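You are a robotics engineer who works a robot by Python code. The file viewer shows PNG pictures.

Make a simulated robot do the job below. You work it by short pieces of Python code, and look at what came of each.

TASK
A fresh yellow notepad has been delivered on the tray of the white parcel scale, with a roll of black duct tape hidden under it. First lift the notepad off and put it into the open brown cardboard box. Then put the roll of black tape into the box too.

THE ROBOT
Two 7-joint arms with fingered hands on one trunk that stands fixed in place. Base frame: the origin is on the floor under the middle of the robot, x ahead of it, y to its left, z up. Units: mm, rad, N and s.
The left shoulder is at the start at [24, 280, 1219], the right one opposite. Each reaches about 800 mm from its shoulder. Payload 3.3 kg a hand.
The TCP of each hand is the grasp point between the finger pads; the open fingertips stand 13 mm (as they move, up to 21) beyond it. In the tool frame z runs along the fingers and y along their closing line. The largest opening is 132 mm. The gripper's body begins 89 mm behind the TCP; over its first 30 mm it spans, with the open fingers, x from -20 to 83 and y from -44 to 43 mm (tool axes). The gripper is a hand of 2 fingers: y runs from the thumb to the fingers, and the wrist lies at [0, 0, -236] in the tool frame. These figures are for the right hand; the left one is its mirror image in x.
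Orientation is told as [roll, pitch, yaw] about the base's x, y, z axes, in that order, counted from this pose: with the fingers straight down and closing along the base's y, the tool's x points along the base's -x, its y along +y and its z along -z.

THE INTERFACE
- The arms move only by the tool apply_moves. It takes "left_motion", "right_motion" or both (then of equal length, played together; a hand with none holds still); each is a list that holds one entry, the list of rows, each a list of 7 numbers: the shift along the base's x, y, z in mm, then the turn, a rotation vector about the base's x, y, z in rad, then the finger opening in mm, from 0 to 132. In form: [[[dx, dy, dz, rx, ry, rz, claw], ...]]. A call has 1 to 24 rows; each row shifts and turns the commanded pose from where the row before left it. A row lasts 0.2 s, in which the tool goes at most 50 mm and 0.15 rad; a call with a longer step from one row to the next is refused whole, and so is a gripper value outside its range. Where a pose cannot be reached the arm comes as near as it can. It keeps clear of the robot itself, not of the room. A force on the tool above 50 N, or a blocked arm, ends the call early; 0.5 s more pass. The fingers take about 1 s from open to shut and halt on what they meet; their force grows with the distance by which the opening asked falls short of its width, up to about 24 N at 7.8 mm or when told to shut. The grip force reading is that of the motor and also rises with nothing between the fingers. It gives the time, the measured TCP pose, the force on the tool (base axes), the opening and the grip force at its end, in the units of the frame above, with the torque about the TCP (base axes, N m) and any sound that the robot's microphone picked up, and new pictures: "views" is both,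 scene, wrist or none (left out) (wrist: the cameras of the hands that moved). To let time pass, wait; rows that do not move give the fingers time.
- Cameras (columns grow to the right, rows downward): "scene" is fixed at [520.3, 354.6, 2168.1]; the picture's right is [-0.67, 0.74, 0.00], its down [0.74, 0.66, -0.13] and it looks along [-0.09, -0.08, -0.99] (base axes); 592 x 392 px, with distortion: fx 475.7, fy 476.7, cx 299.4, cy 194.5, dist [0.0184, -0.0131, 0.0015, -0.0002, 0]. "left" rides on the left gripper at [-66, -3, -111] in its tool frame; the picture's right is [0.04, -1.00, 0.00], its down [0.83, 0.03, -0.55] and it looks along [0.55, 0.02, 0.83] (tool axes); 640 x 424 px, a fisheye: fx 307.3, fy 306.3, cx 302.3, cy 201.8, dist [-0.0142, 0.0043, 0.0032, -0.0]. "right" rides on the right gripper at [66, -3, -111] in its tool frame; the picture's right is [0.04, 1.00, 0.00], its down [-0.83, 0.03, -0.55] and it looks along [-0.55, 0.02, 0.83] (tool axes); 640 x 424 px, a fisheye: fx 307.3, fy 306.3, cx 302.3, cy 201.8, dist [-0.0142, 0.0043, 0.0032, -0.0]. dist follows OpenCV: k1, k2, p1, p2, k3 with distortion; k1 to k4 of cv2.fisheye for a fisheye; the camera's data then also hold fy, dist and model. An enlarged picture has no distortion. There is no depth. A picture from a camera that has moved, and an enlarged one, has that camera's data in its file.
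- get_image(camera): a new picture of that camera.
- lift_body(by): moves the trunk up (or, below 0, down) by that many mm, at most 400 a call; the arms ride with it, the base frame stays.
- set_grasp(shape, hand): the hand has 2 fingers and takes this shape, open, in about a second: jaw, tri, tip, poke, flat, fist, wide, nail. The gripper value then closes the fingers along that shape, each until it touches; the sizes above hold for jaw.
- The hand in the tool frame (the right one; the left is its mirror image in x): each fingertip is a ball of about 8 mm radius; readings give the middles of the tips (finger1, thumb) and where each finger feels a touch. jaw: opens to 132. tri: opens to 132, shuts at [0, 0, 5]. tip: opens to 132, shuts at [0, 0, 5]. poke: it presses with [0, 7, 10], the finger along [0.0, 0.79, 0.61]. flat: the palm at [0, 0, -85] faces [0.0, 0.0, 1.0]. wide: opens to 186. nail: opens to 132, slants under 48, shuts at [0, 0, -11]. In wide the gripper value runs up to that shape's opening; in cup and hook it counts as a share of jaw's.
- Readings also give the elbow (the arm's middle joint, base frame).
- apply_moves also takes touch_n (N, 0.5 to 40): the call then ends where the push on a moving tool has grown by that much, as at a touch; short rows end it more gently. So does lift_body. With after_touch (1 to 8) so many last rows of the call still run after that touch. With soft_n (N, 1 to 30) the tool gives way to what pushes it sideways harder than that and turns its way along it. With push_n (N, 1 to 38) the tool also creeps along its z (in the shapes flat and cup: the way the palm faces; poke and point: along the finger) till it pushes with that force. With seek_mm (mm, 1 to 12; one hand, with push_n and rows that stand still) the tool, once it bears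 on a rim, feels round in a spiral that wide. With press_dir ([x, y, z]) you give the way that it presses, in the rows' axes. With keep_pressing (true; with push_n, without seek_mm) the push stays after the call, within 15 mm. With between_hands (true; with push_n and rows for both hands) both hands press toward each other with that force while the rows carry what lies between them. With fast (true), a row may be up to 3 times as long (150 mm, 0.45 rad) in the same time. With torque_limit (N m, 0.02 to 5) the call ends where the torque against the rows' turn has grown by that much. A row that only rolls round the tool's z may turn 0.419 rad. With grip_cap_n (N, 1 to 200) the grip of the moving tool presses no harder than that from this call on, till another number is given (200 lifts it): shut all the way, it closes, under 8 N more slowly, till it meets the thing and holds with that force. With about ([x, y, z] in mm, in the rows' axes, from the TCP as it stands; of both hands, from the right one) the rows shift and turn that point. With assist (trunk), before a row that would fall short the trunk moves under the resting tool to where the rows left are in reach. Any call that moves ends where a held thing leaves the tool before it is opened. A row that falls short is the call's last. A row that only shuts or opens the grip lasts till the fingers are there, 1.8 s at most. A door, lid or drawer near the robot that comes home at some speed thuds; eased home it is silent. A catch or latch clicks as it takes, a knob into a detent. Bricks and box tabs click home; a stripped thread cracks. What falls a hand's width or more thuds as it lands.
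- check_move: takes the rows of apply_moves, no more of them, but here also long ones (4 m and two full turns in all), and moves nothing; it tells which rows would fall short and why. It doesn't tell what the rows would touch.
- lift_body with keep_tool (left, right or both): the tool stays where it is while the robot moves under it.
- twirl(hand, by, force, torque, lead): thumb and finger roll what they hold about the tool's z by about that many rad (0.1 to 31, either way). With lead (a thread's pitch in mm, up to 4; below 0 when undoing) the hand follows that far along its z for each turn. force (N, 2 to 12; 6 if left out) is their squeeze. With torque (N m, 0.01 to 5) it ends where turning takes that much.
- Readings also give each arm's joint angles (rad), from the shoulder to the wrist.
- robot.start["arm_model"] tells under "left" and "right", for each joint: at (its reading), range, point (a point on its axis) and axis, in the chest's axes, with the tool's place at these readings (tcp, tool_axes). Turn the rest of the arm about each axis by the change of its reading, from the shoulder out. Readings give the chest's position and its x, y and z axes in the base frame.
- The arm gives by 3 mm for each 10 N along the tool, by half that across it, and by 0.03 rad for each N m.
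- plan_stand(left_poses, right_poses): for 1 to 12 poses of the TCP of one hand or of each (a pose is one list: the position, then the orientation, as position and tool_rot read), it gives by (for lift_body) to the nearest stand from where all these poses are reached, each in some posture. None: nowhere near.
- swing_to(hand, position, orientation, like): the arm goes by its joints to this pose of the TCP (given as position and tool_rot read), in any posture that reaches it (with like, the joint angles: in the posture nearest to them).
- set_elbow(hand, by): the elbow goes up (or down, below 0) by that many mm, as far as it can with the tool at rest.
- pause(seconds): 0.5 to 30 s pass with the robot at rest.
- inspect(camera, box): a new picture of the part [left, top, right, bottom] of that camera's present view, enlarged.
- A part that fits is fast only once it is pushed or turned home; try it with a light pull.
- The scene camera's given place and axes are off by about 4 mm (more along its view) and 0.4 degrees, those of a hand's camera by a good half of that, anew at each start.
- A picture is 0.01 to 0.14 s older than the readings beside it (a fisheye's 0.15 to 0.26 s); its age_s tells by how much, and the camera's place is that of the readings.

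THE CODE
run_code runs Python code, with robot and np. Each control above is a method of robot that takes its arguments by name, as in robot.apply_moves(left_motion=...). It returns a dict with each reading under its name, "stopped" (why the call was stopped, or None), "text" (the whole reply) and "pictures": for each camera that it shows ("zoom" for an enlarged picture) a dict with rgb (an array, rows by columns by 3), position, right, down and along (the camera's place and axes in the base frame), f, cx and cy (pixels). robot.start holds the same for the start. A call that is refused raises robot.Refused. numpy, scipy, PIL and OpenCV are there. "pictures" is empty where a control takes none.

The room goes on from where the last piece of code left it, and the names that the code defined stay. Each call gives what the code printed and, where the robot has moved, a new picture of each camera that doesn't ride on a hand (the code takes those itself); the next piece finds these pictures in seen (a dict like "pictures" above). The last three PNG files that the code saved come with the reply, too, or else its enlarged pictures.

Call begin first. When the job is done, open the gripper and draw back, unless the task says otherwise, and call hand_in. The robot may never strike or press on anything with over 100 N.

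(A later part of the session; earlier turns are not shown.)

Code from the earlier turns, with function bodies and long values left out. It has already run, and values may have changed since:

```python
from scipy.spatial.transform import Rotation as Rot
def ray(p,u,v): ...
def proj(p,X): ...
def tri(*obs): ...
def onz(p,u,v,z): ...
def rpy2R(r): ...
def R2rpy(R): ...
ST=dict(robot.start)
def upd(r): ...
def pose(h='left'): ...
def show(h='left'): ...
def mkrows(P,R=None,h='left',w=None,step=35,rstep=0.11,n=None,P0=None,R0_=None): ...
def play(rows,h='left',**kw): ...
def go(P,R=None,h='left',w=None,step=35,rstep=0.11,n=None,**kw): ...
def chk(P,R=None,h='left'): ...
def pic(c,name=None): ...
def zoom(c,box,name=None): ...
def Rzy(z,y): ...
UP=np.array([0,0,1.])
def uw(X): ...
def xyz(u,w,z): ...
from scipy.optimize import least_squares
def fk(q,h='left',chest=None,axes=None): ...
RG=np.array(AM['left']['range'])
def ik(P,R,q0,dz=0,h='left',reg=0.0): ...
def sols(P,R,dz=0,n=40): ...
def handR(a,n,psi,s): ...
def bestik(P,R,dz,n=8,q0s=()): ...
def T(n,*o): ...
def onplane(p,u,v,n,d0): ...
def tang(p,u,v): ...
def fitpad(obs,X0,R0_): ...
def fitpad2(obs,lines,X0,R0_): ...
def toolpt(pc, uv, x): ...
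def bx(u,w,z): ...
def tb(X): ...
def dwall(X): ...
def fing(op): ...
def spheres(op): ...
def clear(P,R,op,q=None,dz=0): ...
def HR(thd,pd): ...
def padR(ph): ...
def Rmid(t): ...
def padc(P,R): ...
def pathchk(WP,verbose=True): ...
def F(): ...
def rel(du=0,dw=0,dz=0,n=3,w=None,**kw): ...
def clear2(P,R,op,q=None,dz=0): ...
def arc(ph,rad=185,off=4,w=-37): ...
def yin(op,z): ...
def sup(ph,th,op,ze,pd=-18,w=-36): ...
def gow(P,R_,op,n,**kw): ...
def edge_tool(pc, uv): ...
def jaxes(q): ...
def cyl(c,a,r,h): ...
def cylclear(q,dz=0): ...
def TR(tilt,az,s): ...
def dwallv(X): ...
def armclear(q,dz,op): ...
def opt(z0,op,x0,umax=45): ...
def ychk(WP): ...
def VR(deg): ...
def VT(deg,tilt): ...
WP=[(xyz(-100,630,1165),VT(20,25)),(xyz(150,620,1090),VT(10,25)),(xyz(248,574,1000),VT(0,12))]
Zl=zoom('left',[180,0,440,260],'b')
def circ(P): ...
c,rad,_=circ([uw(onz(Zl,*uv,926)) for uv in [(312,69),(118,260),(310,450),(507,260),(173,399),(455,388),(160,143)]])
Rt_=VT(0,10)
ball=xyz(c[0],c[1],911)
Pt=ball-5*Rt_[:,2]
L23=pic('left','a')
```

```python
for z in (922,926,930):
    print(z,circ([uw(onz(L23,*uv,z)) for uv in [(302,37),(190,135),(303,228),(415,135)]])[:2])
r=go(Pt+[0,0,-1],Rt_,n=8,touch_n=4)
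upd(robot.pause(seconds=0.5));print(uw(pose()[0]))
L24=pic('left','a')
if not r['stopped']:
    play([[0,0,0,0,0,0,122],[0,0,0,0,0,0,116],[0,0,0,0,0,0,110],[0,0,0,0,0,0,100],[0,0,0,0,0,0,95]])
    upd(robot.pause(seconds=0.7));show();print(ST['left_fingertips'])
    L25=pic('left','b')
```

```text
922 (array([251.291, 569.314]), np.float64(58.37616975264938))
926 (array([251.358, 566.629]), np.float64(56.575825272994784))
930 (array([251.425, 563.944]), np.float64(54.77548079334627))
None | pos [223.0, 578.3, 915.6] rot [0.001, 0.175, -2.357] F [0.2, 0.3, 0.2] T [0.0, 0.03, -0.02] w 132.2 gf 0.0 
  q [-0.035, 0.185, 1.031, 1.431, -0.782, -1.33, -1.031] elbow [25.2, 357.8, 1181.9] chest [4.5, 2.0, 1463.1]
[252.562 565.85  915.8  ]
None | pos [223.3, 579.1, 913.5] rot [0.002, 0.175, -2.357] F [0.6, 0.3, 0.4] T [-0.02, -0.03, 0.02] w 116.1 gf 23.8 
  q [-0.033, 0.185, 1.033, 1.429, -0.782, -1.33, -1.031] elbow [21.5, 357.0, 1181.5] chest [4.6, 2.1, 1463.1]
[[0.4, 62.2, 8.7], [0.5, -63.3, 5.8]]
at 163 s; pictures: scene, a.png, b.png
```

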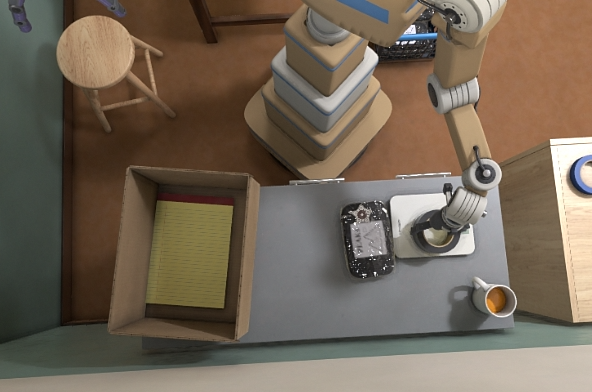

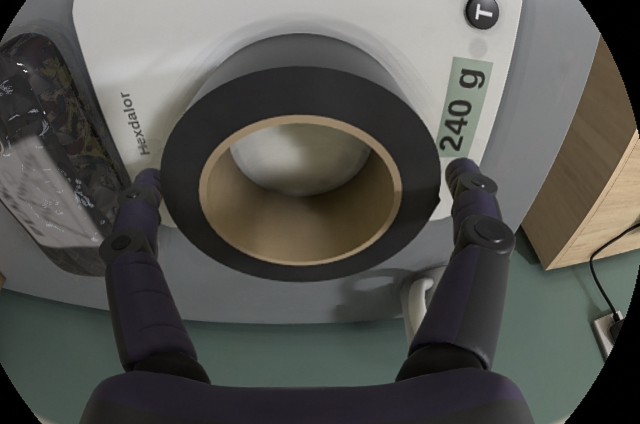

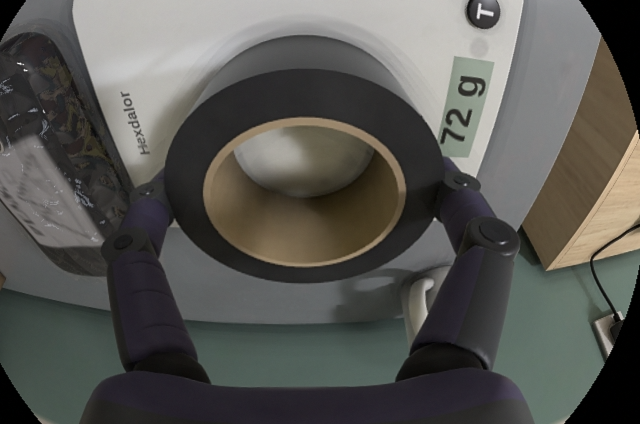

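```python
pT,RT=pose()
cT=onz(L25,304,190,926); 
c,rad,_=circ([onz(L25,*uv,926) for uv in [(304,69),(165,180),(305,283),(444,180)]])
TC=RT.T@(np.array([c[0],c[1],926])-pT);TN=RT.T@UP;print('top centre in tool',TC,rad)
play([[0,0,4,0,0,0,95]]*4+[[0,0,9,0,0,0,95]]*6)
upd(robot.pause(seconds=1.0));show();print(ST['left_fingertips'])
L26=pic('left','a');Zc=zoom('right',[450,130,570,250],'b')
```

```text
top centre in tool [  5.078   0.449 -11.795] 57.31786970905285
None | pos [224.7, 580.0, 985.1] rot [0.001, 0.175, -2.357] F [0.3, -0.2, -1.7] T [-0.01, -0.01, 0.01] w 116.0 gf 24.1 
  q [0.229, 0.066, 1.374, 1.679, -1.007, -1.7, -1.176] elbow [90.8, 324.7, 1182.7] chest [5.0, 2.1, 1463.1]
[[0.4, 62.2, 8.7], [0.5, -63.3, 5.8]]
at 166 s; pictures: scene, a.png, b.png
```

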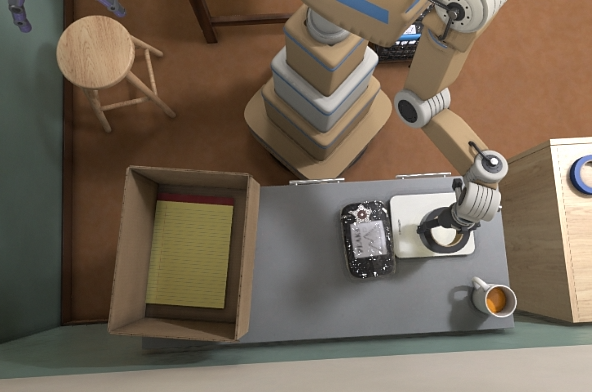

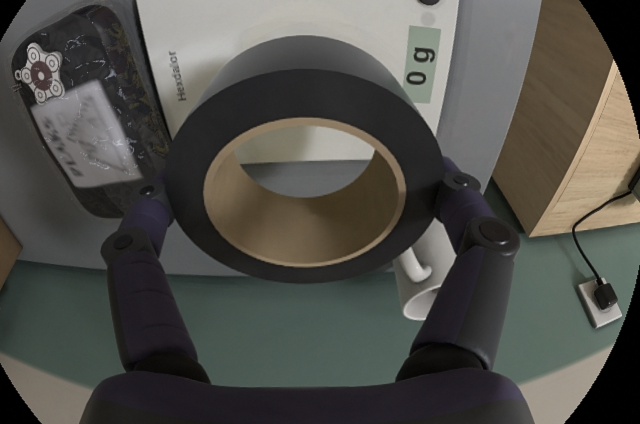

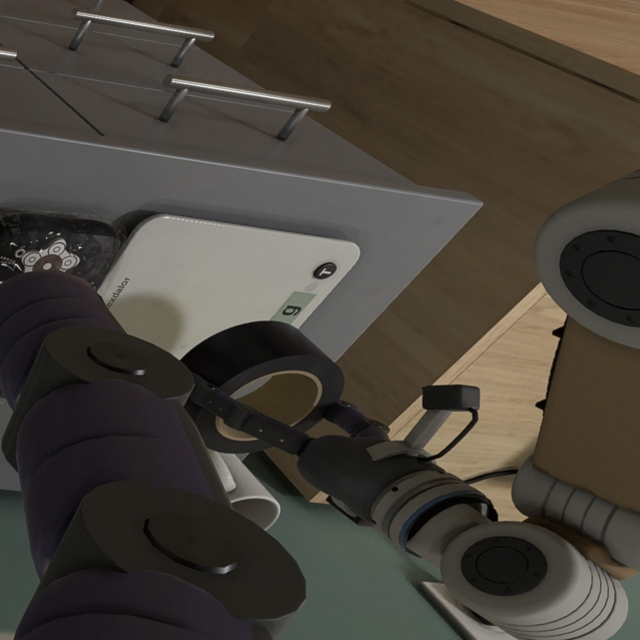

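```python
Rb=TR(21.5,59,1);Pb=bx(42,-44,1185)
WP=[(xyz(150,625,1100),VT(10,27)),(xyz(-80,640,1190),VT(22,31)),(xyz(-230,600,1192),VT(32,27)),(Pb,Rb)]
if ychk(WP):
    for P,R_ in WP:
        r=go(P,R_,step=16,rstep=0.05)
        if r['stopped'] or np.linalg.norm(pose()[0]-P)>6: break
upd(robot.pause(seconds=0.6));print(tb(pose()[0]))
L27=pic('left','a')
q=np.array(ST['left_joint angles'])
for dz in (-200,-250,-265,-272): print(dz,cylclear(q,dz),clear2(pose()[0]+[0,0,dz],pose()[1],120,q,dz))
```

```text
every row is in reach
None | pos [335.2, 549.5, 1099.0] rot [0.006, 0.472, -2.529] F [0.3, -0.1, -2.7] T [0.0, 0.0, 0.02] w 116.0 gf 24.2 
  q [0.511, -0.098, 1.335, 1.998, -1.08, -1.78, -1.318] elbow [173.2, 277.4, 1211.7] chest [5.2, 1.9, 1463.7]
None | pos [509.9, 391.8, 1188.8] rot [-0.007, 0.545, -2.753] F [0.0, -0.2, -2.2] T [0.0, -0.01, 0.0] w 115.8 gf 24.2 
  q [0.639, -0.068, 0.545, 1.772, -1.079, -1.911, -0.737] elbow [211.4, 274.8, 1243.7] chest [6.6, 1.6, 1463.3]
None | pos [588.5, 259.7, 1192.4] rot [-0.001, 0.465, -2.916] F [-0.8, -0.2, -2.1] T [-0.02, 0.01, 0.01] w 115.6 gf 23.9 
  q [0.867, -0.016, 0.073, 1.276, -0.948, -1.751, -0.487] elbow [257.1, 278.2, 1300.2] chest [7.6, -0.3, 1463.4]
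None | pos [631.9, 157.5, 1185.8] rot [0.002, 0.384, -3.013] F [0.3, 0.3, -2.4] T [-0.04, 0.03, -0.02] w 115.4 gf 24.5 
  q [1.182, -0.098, -0.271, 0.658, -0.644, -1.436, -0.553] elbow [298.0, 240.4, 1381.1] chest [7.8, -0.7, 1463.4]
[  39.742  -43.761 1185.6  ]
-200 [51, 65] {'finger': 20, 'palm': 25, 'wrist': 33, 'cam': 16, 'cable': 32}
-250 [3, 24] {'finger': 20, 'palm': 25, 'wrist': 23, 'j6': 21, 'cam': 16, 'cable': 32, 'j5': 3, 'fore': 19}
-265 [0, 17] {'finger': 20, 'palm': 25, 'wrist': 19, 'j6': 10, 'cam': 16, 'cable': 32, 'j5': -11, 'fore': 10}
-272 [0, 15] {'finger': 20, 'palm': 25, 'wrist': 19, 'j6': 5, 'cam': 16, 'cable': 32, 'j5': -18, 'fore': 7}
at 179 s; pictures: scene, a.png
```

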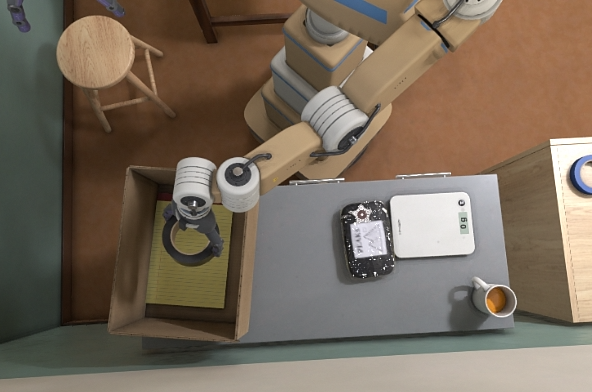

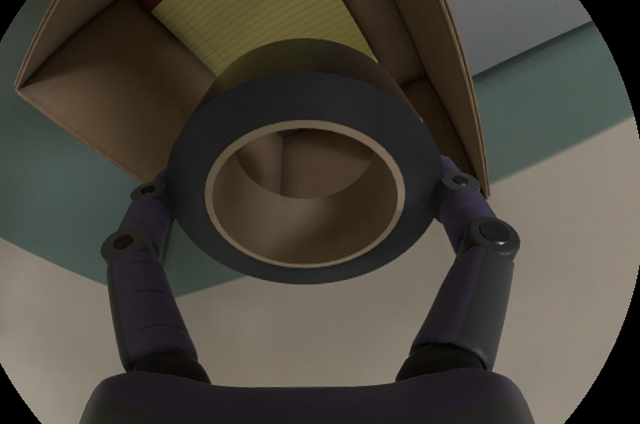

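```python
Pf=bx(42,-44,912)
for dzc in (-300,-270,-240,-210):
    print('trunk',dzc);seenq=[]
    for q3 in (0.0,-0.3,-0.5,-0.7,-0.9,-1.1):
        c=np.array(ST['chest position'])+[0,0,dzc]
        def f(x):
            qq=np.r_[x[:2],q3,x[2:]];p,r,_=fk(qq,chest=c);return np.r_[p-Pf,200*Rot.from_matrix(r@Rb.T).as_rotvec()]
        lo=np.delete(RG[:,0],2)+.02;hi=np.delete(RG[:,1],2)-.02
        s=least_squares(f,[1.3,-0.1,0.35,-0.8,-1.1,-0.3],bounds=(lo,hi));qq=np.r_[s.x[:2],q3,s.x[2:]]
        if np.linalg.norm(s.fun)<1.5: print('  ',qq.round(2),'elbow',fk(qq,chest=c)[2][3].round(),cylclear(qq,dzc),armclear(qq,dzc,120)[2].min().round())
r=upd(robot.set_elbow(hand='left',by=40));show();print(r['text'][:300])
q=np.array(ST['left_joint angles']);print([(dz,cylclear(q,dz)) for dz in (-250,-265,-272)])
```

```text
trunk -300
   [ 1.32 -0.08 -0.3   0.49 -0.85 -1.37 -0.38] elbow [ 312.  245. 1119.] [0, 10] -12.0
   [ 1.47 -0.1  -0.5   0.23 -0.95 -1.13 -0.24] elbow [ 314.  235. 1160.] [1, 7] 5.0
trunk -270
   [ 1.22 -0.08 -0.3   0.57 -0.7  -1.37 -0.51] elbow [ 305.  244. 1120.] [0, 15] -15.0
   [ 1.38 -0.08 -0.5   0.31 -0.88 -1.14 -0.28] elbow [ 313.  239. 1163.] [1, 7] 4.0
trunk -240
   [ 1.21 -0.33  0.    0.4   0.75 -1.18 -1.91] elbow [ 292.  182. 1152.] [0, 1] -19.0
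   [ 1.12 -0.1  -0.3   0.63 -0.46 -1.37 -0.72] elbow [ 296.  240. 1123.] [0, 14] -19.0
   [ 1.3  -0.08 -0.5   0.35 -0.77 -1.13 -0.36] elbow [ 309.  240. 1170.] [1, 10] 3.0
trunk -210
   [ 1.17 -0.32  0.    0.36  0.62 -1.11 -1.79] elbow [ 290.  187. 1172.] [0, 0] -16.0
   [ 1.06 -0.13 -0.3   0.62 -0.19 -1.32 -0.95] elbow [ 288.  231. 1137.] [0, 10] -22.0
   [ 1.24 -0.09 -0.5   0.34 -0.63 -1.09 -0.48] elbow [ 305.  236. 1183.] [0, 14] 3.0
None | pos [633.4, 158.0, 1185.7] rot [0.002, 0.384, -3.013] F [-0.5, -0.1, -2.2] T [0.01, -0.02, 0.03] w 114.9 gf 24.4 
  q [1.37, -0.082, -0.471, 0.368, -0.911, -1.187, -0.243] elbow [307.2, 242.0, 1424.8] chest [7.9, -0.1, 1460.1]
time_s: 179.6
left_position: [633.4, 158.0, 1185.7]
left_tool_rot: [0.002, 0.384, -3.013]
left_contact_force: [-0.5, -0.1, -2.2]
left_torque: [0.01, -0.02, 0.03]
left_width: 114.9
left_gripper_force: 24.4
left_shape: jaw
left_fingertips: [[0.3, 60.5, 7.9], [0.5, -63.3, 5.8]]
left_touch: [[2.1, 56.4,
[(-250, [25, 25]), (-265, [10, 16]), (-272, [3, 11])]
at 180 s; pictures: scene
```

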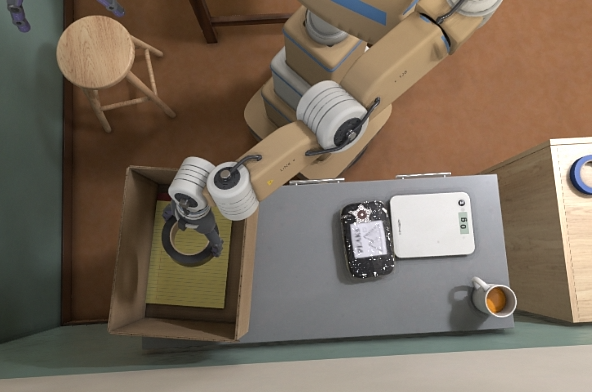

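```python
r=upd(robot.lift_body(by=-120,touch_n=4));show()
q=np.array(ST['left_joint angles']);z=pose()[0][2];print(tb(pose()[0]),[(zz,cylclear(q,zz-z)) for zz in (960,930,920,913)])
if not r['stopped'] and min(cylclear(q,960-z))>15:
    r=upd(robot.lift_body(by=float(960-z),touch_n=4));show()
    r=upd(robot.set_elbow(hand='left',by=25));show()
    q=np.array(ST['left_joint angles']);z=pose()[0][2];print(tb(pose()[0]),[(zz,cylclear(q,zz-z)) for zz in (960,930,920,913)])
upd(robot.pause(seconds=0.5));show('right')
L28=pic('left','a');R6=pic('right','b');Zs=zoom('scene',[90,160,330,340],'c')
```

```text
None | pos [630.1, 158.3, 1065.5] rot [0.002, 0.382, -3.012] F [-0.5, 0.4, -2.6] T [-0.01, 0.02, 0.0] w 114.9 gf 24.3 
  q [1.344, -0.072, -0.449, 0.426, -0.939, -1.222, -0.223] elbow [306.4, 243.5, 1296.9] chest [6.9, -0.2, 1339.1]
[  41.353  -45.166 1065.5  ] [(960, [45, 40]), (930, [15, 17]), (920, [5, 11]), (913, [0, 6])]
None | pos [631.1, 158.7, 960.6] rot [0.002, 0.382, -3.012] F [0.8, 0.3, -2.8] T [-0.01, 0.03, 0.0] w 114.8 gf 24.5 
  q [1.335, -0.066, -0.421, 0.471, -0.953, -1.258, -0.216] elbow [312.5, 250.9, 1187.9] chest [10.0, -0.1, 1232.6]
None | pos [629.9, 158.8, 958.4] rot [0.002, 0.381, -3.014] F [-0.7, 0.7, -2.9] T [0.01, 0.03, 0.03] w 114.8 gf 24.6 
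  q [1.407, -0.073, -0.541, 0.349, -0.998, -1.124, -0.141] elbow [313.4, 245.9, 1208.8] chest [9.5, -0.3, 1235.0]
[ 41.87  -45.014 958.4  ] [(960, [55, 43]), (930, [25, 19]), (920, [15, 12]), (913, [8, 6])]
None | pos [479.5, -158.2, 1248.9] rot [0.005, -0.105, 0.898] F [0.4, 0.4, 0.1] T [0.01, 0.01, -0.03] w 132.0 gf 0.0 
  q [2.215, 0.026, -2.562, 0.49, 1.285, 2.002, 2.234] elbow [271.4, -271.5, 1390.5] chest [9.6, -0.2, 1234.9]
at 196 s; pictures: scene, a.png, b.png, c.png
```

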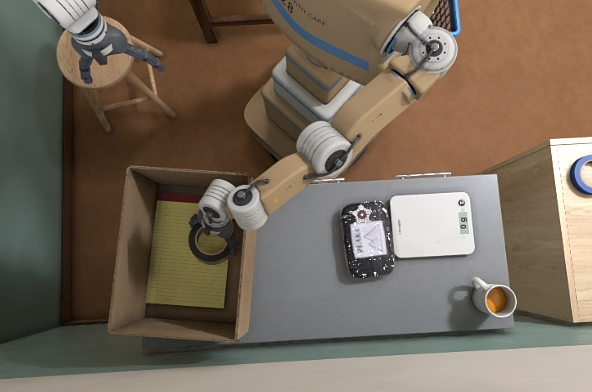

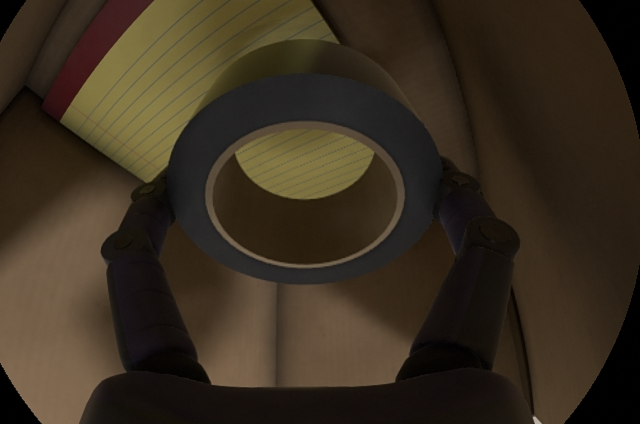

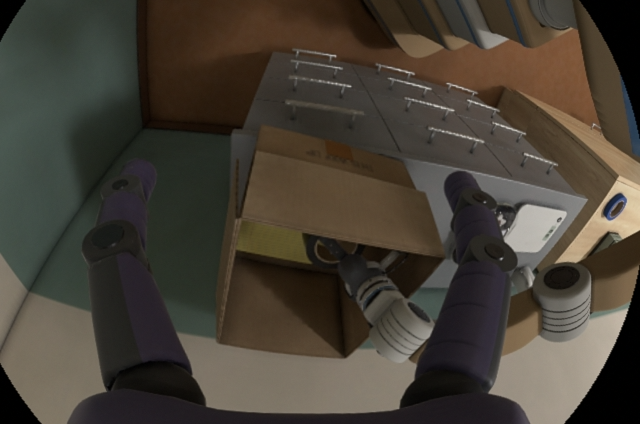

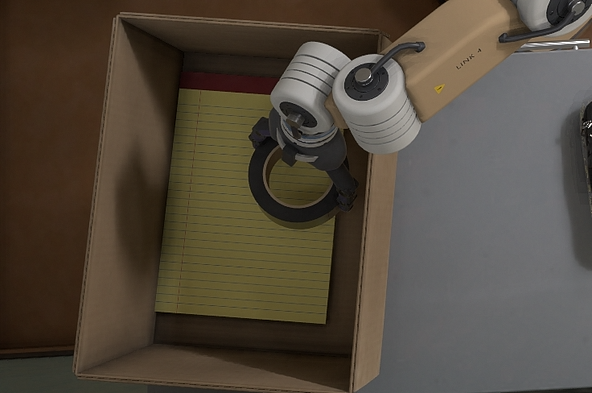

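```python
for zt in (940,927,920,915):
    p=tb(pose()[0])
    r=play(mkrows(bx(39,-39,zt),Rb,step=4),touch_n=3)
    if r['stopped']: print(r['stopped'])
    f=F();q=np.array(ST['left_joint angles']);cc=cylclear(q);print('   ',q,cc,'next',cylclear(q,-7))
    if r['stopped'] or f[2]>-0.8 or min(cylclear(q,-7))<3: break
L29=pic('left','a');Zc=zoom('right',[300,210,460,370],'b');Zs=zoom('scene',[90,160,330,340],'c')
```

```text
tcp [ 38.176 -39.015 940.8  ] F [-1.1, -0.4, -2.4] T [0.0, 0.02, -0.03] w 114.8 gf 24.4
    [ 1.386 -0.094 -0.504  0.295 -0.831 -1.124 -0.314] [30, 32] next [23, 27]
   tcp [ 39.114 -38.914 927.4  ] F [0.8, 0.4, -2.3] T [-0.01, 0.06, 0.0] w 114.8 gf 24.2
    [ 1.363 -0.094 -0.517  0.291 -0.798 -1.103 -0.346] [18, 23] next [11, 18]
   tcp [ 38.648 -38.644 919.2  ] F [-0.3, 0.7, -1.9] T [-0.01, 0.05, 0.0] w 114.5 gf 24.0
    [ 1.344 -0.091 -0.527  0.298 -0.78  -1.087 -0.344] [9, 16] next [3, 12]
   tcp [ 41.102 -38.37  916.7  ] F [1.2, -0.1, -1.3] T [-0.05, 0.06, 0.01] w 114.4 gf 23.6
    [ 1.333 -0.086 -0.541  0.314 -0.789 -1.086 -0.328] [7, 13] next [2, 10]
at 202 s; pictures: scene, a.png, b.png, c.png
```

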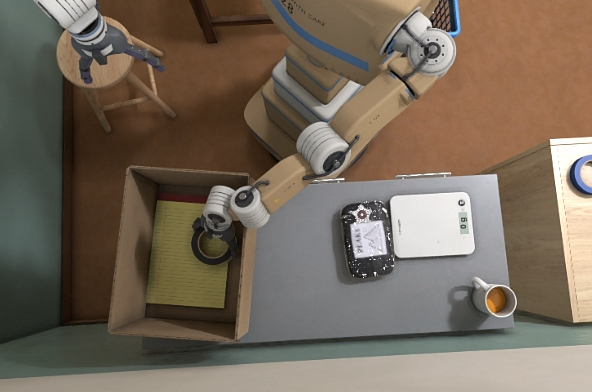

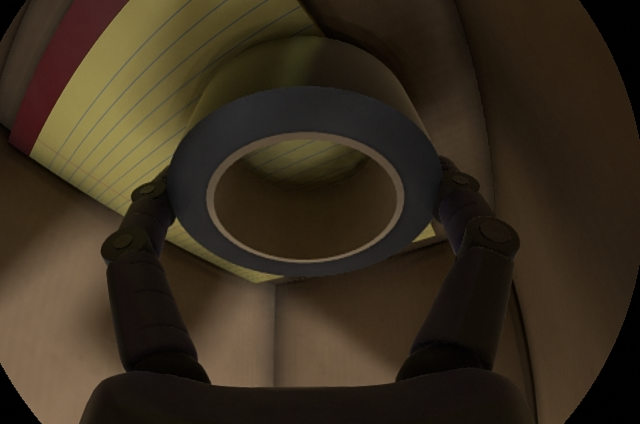

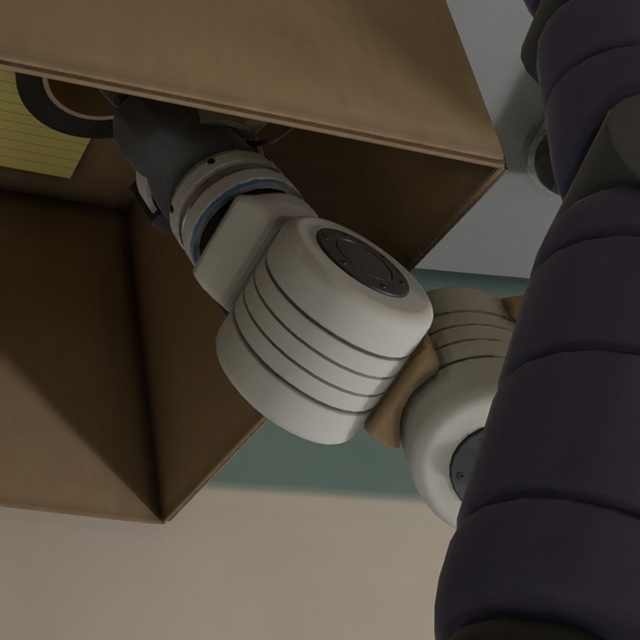

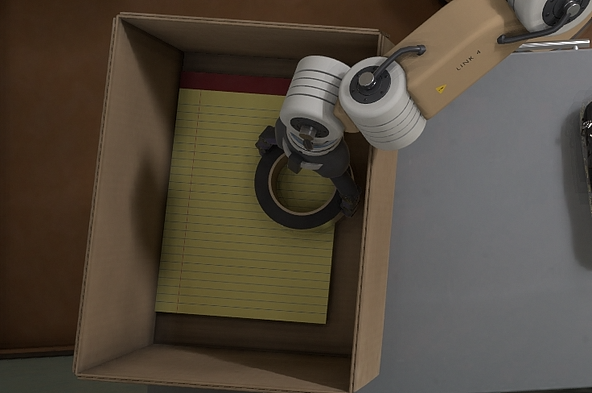

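```python
r=play([[0,0,0,0,0,0,w] for w in (110,116,121,126,130,132,132)]);F();print([k for k in r if 'sound' in k])
L30=pic('left','a')
print(clear2(*pose(),132))
```

```text
tcp [ 40.681 -38.319 915.1  ] F [0.0, -0.2, 0.0] T [0.0, -0.04, 0.01] w 132.1 gf 0.1
[]
{'finger': 18, 'palm': 25, 'wrist': 19, 'j6': 7, 'cam': 15, 'cable': 31}
at 205 s; pictures: scene, a.png
```

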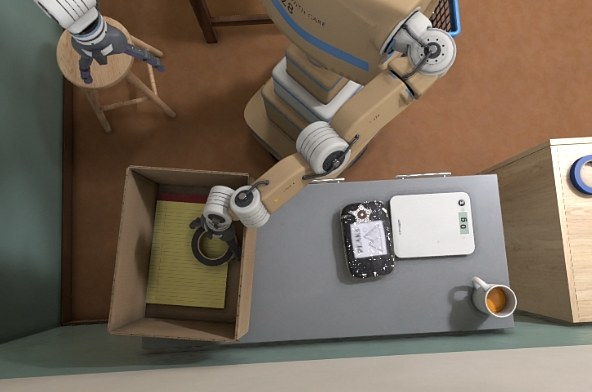

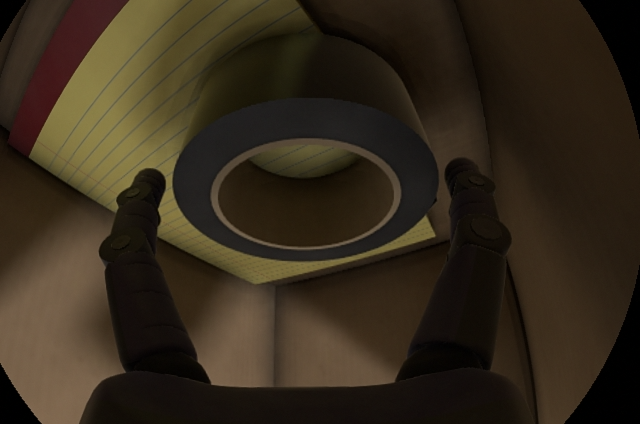

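```python
r=rel(0,0,35,n=5,touch_n=4)
if not r['stopped']:
    r=upd(robot.lift_body(by=235));show();print(tb(pose()[0]))
upd(robot.pause(seconds=0.5))
L31=pic('left','a')
if pose()[0][2]>1160:
    WP=[(xyz(-100,600,1230),VT(25,40))]
    if ychk(WP): go(*WP[0],step=20,rstep=0.06)
upd(robot.pause(seconds=2))
Zs=zoom('scene',[90,150,330,350],'b');Zs2=zoom('scene',[320,160,540,330],'c')
```

```text
None | pos [637.2, 161.0, 1185.6] rot [-0.002, 0.378, -3.017] F [-0.1, -1.0, 0.5] T [0.02, -0.02, 0.02] w 132.1 gf 0.1 
  q [1.34, -0.091, -0.426, 0.363, -0.787, -1.211, -0.382] elbow [307.0, 243.5, 1428.2] chest [6.7, -1.1, 1466.1]
[  39.091  -37.914 1185.6  ]
every row is in reach
None | pos [492.9, 351.6, 1231.4] rot [-0.003, 0.697, -2.793] F [-0.8, 0.7, 0.3] T [-0.02, 0.0, 0.01] w 132.1 gf 0.0 
  q [0.531, -0.162, 0.443, 2.056, -1.005, -1.908, -0.803] elbow [189.1, 245.1, 1232.9] chest [4.5, 0.4, 1468.7]
at 216 s; pictures: scene, a.png, b.png, c.png
```

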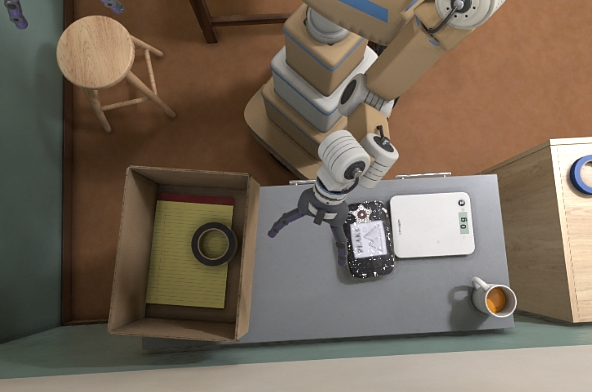

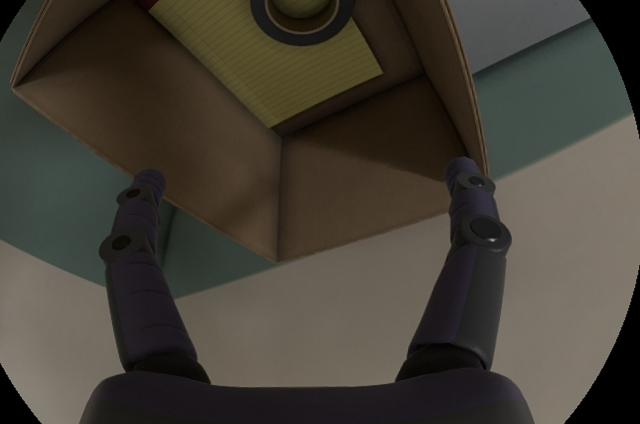

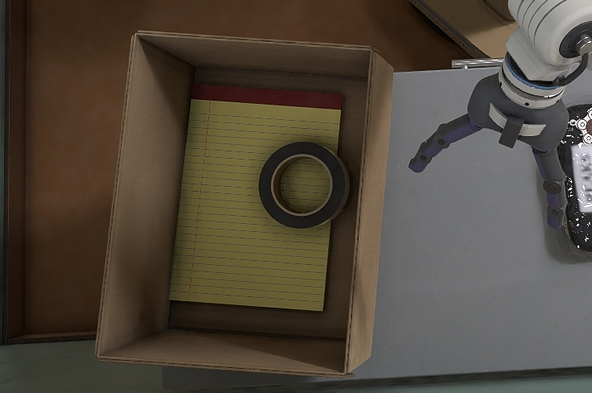

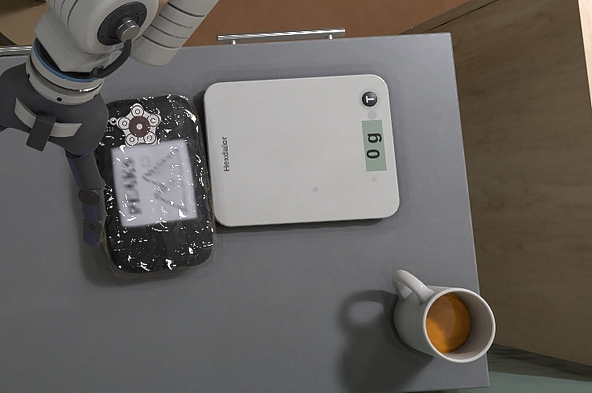

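Request:
hand_in()

```text
Handed in.
```

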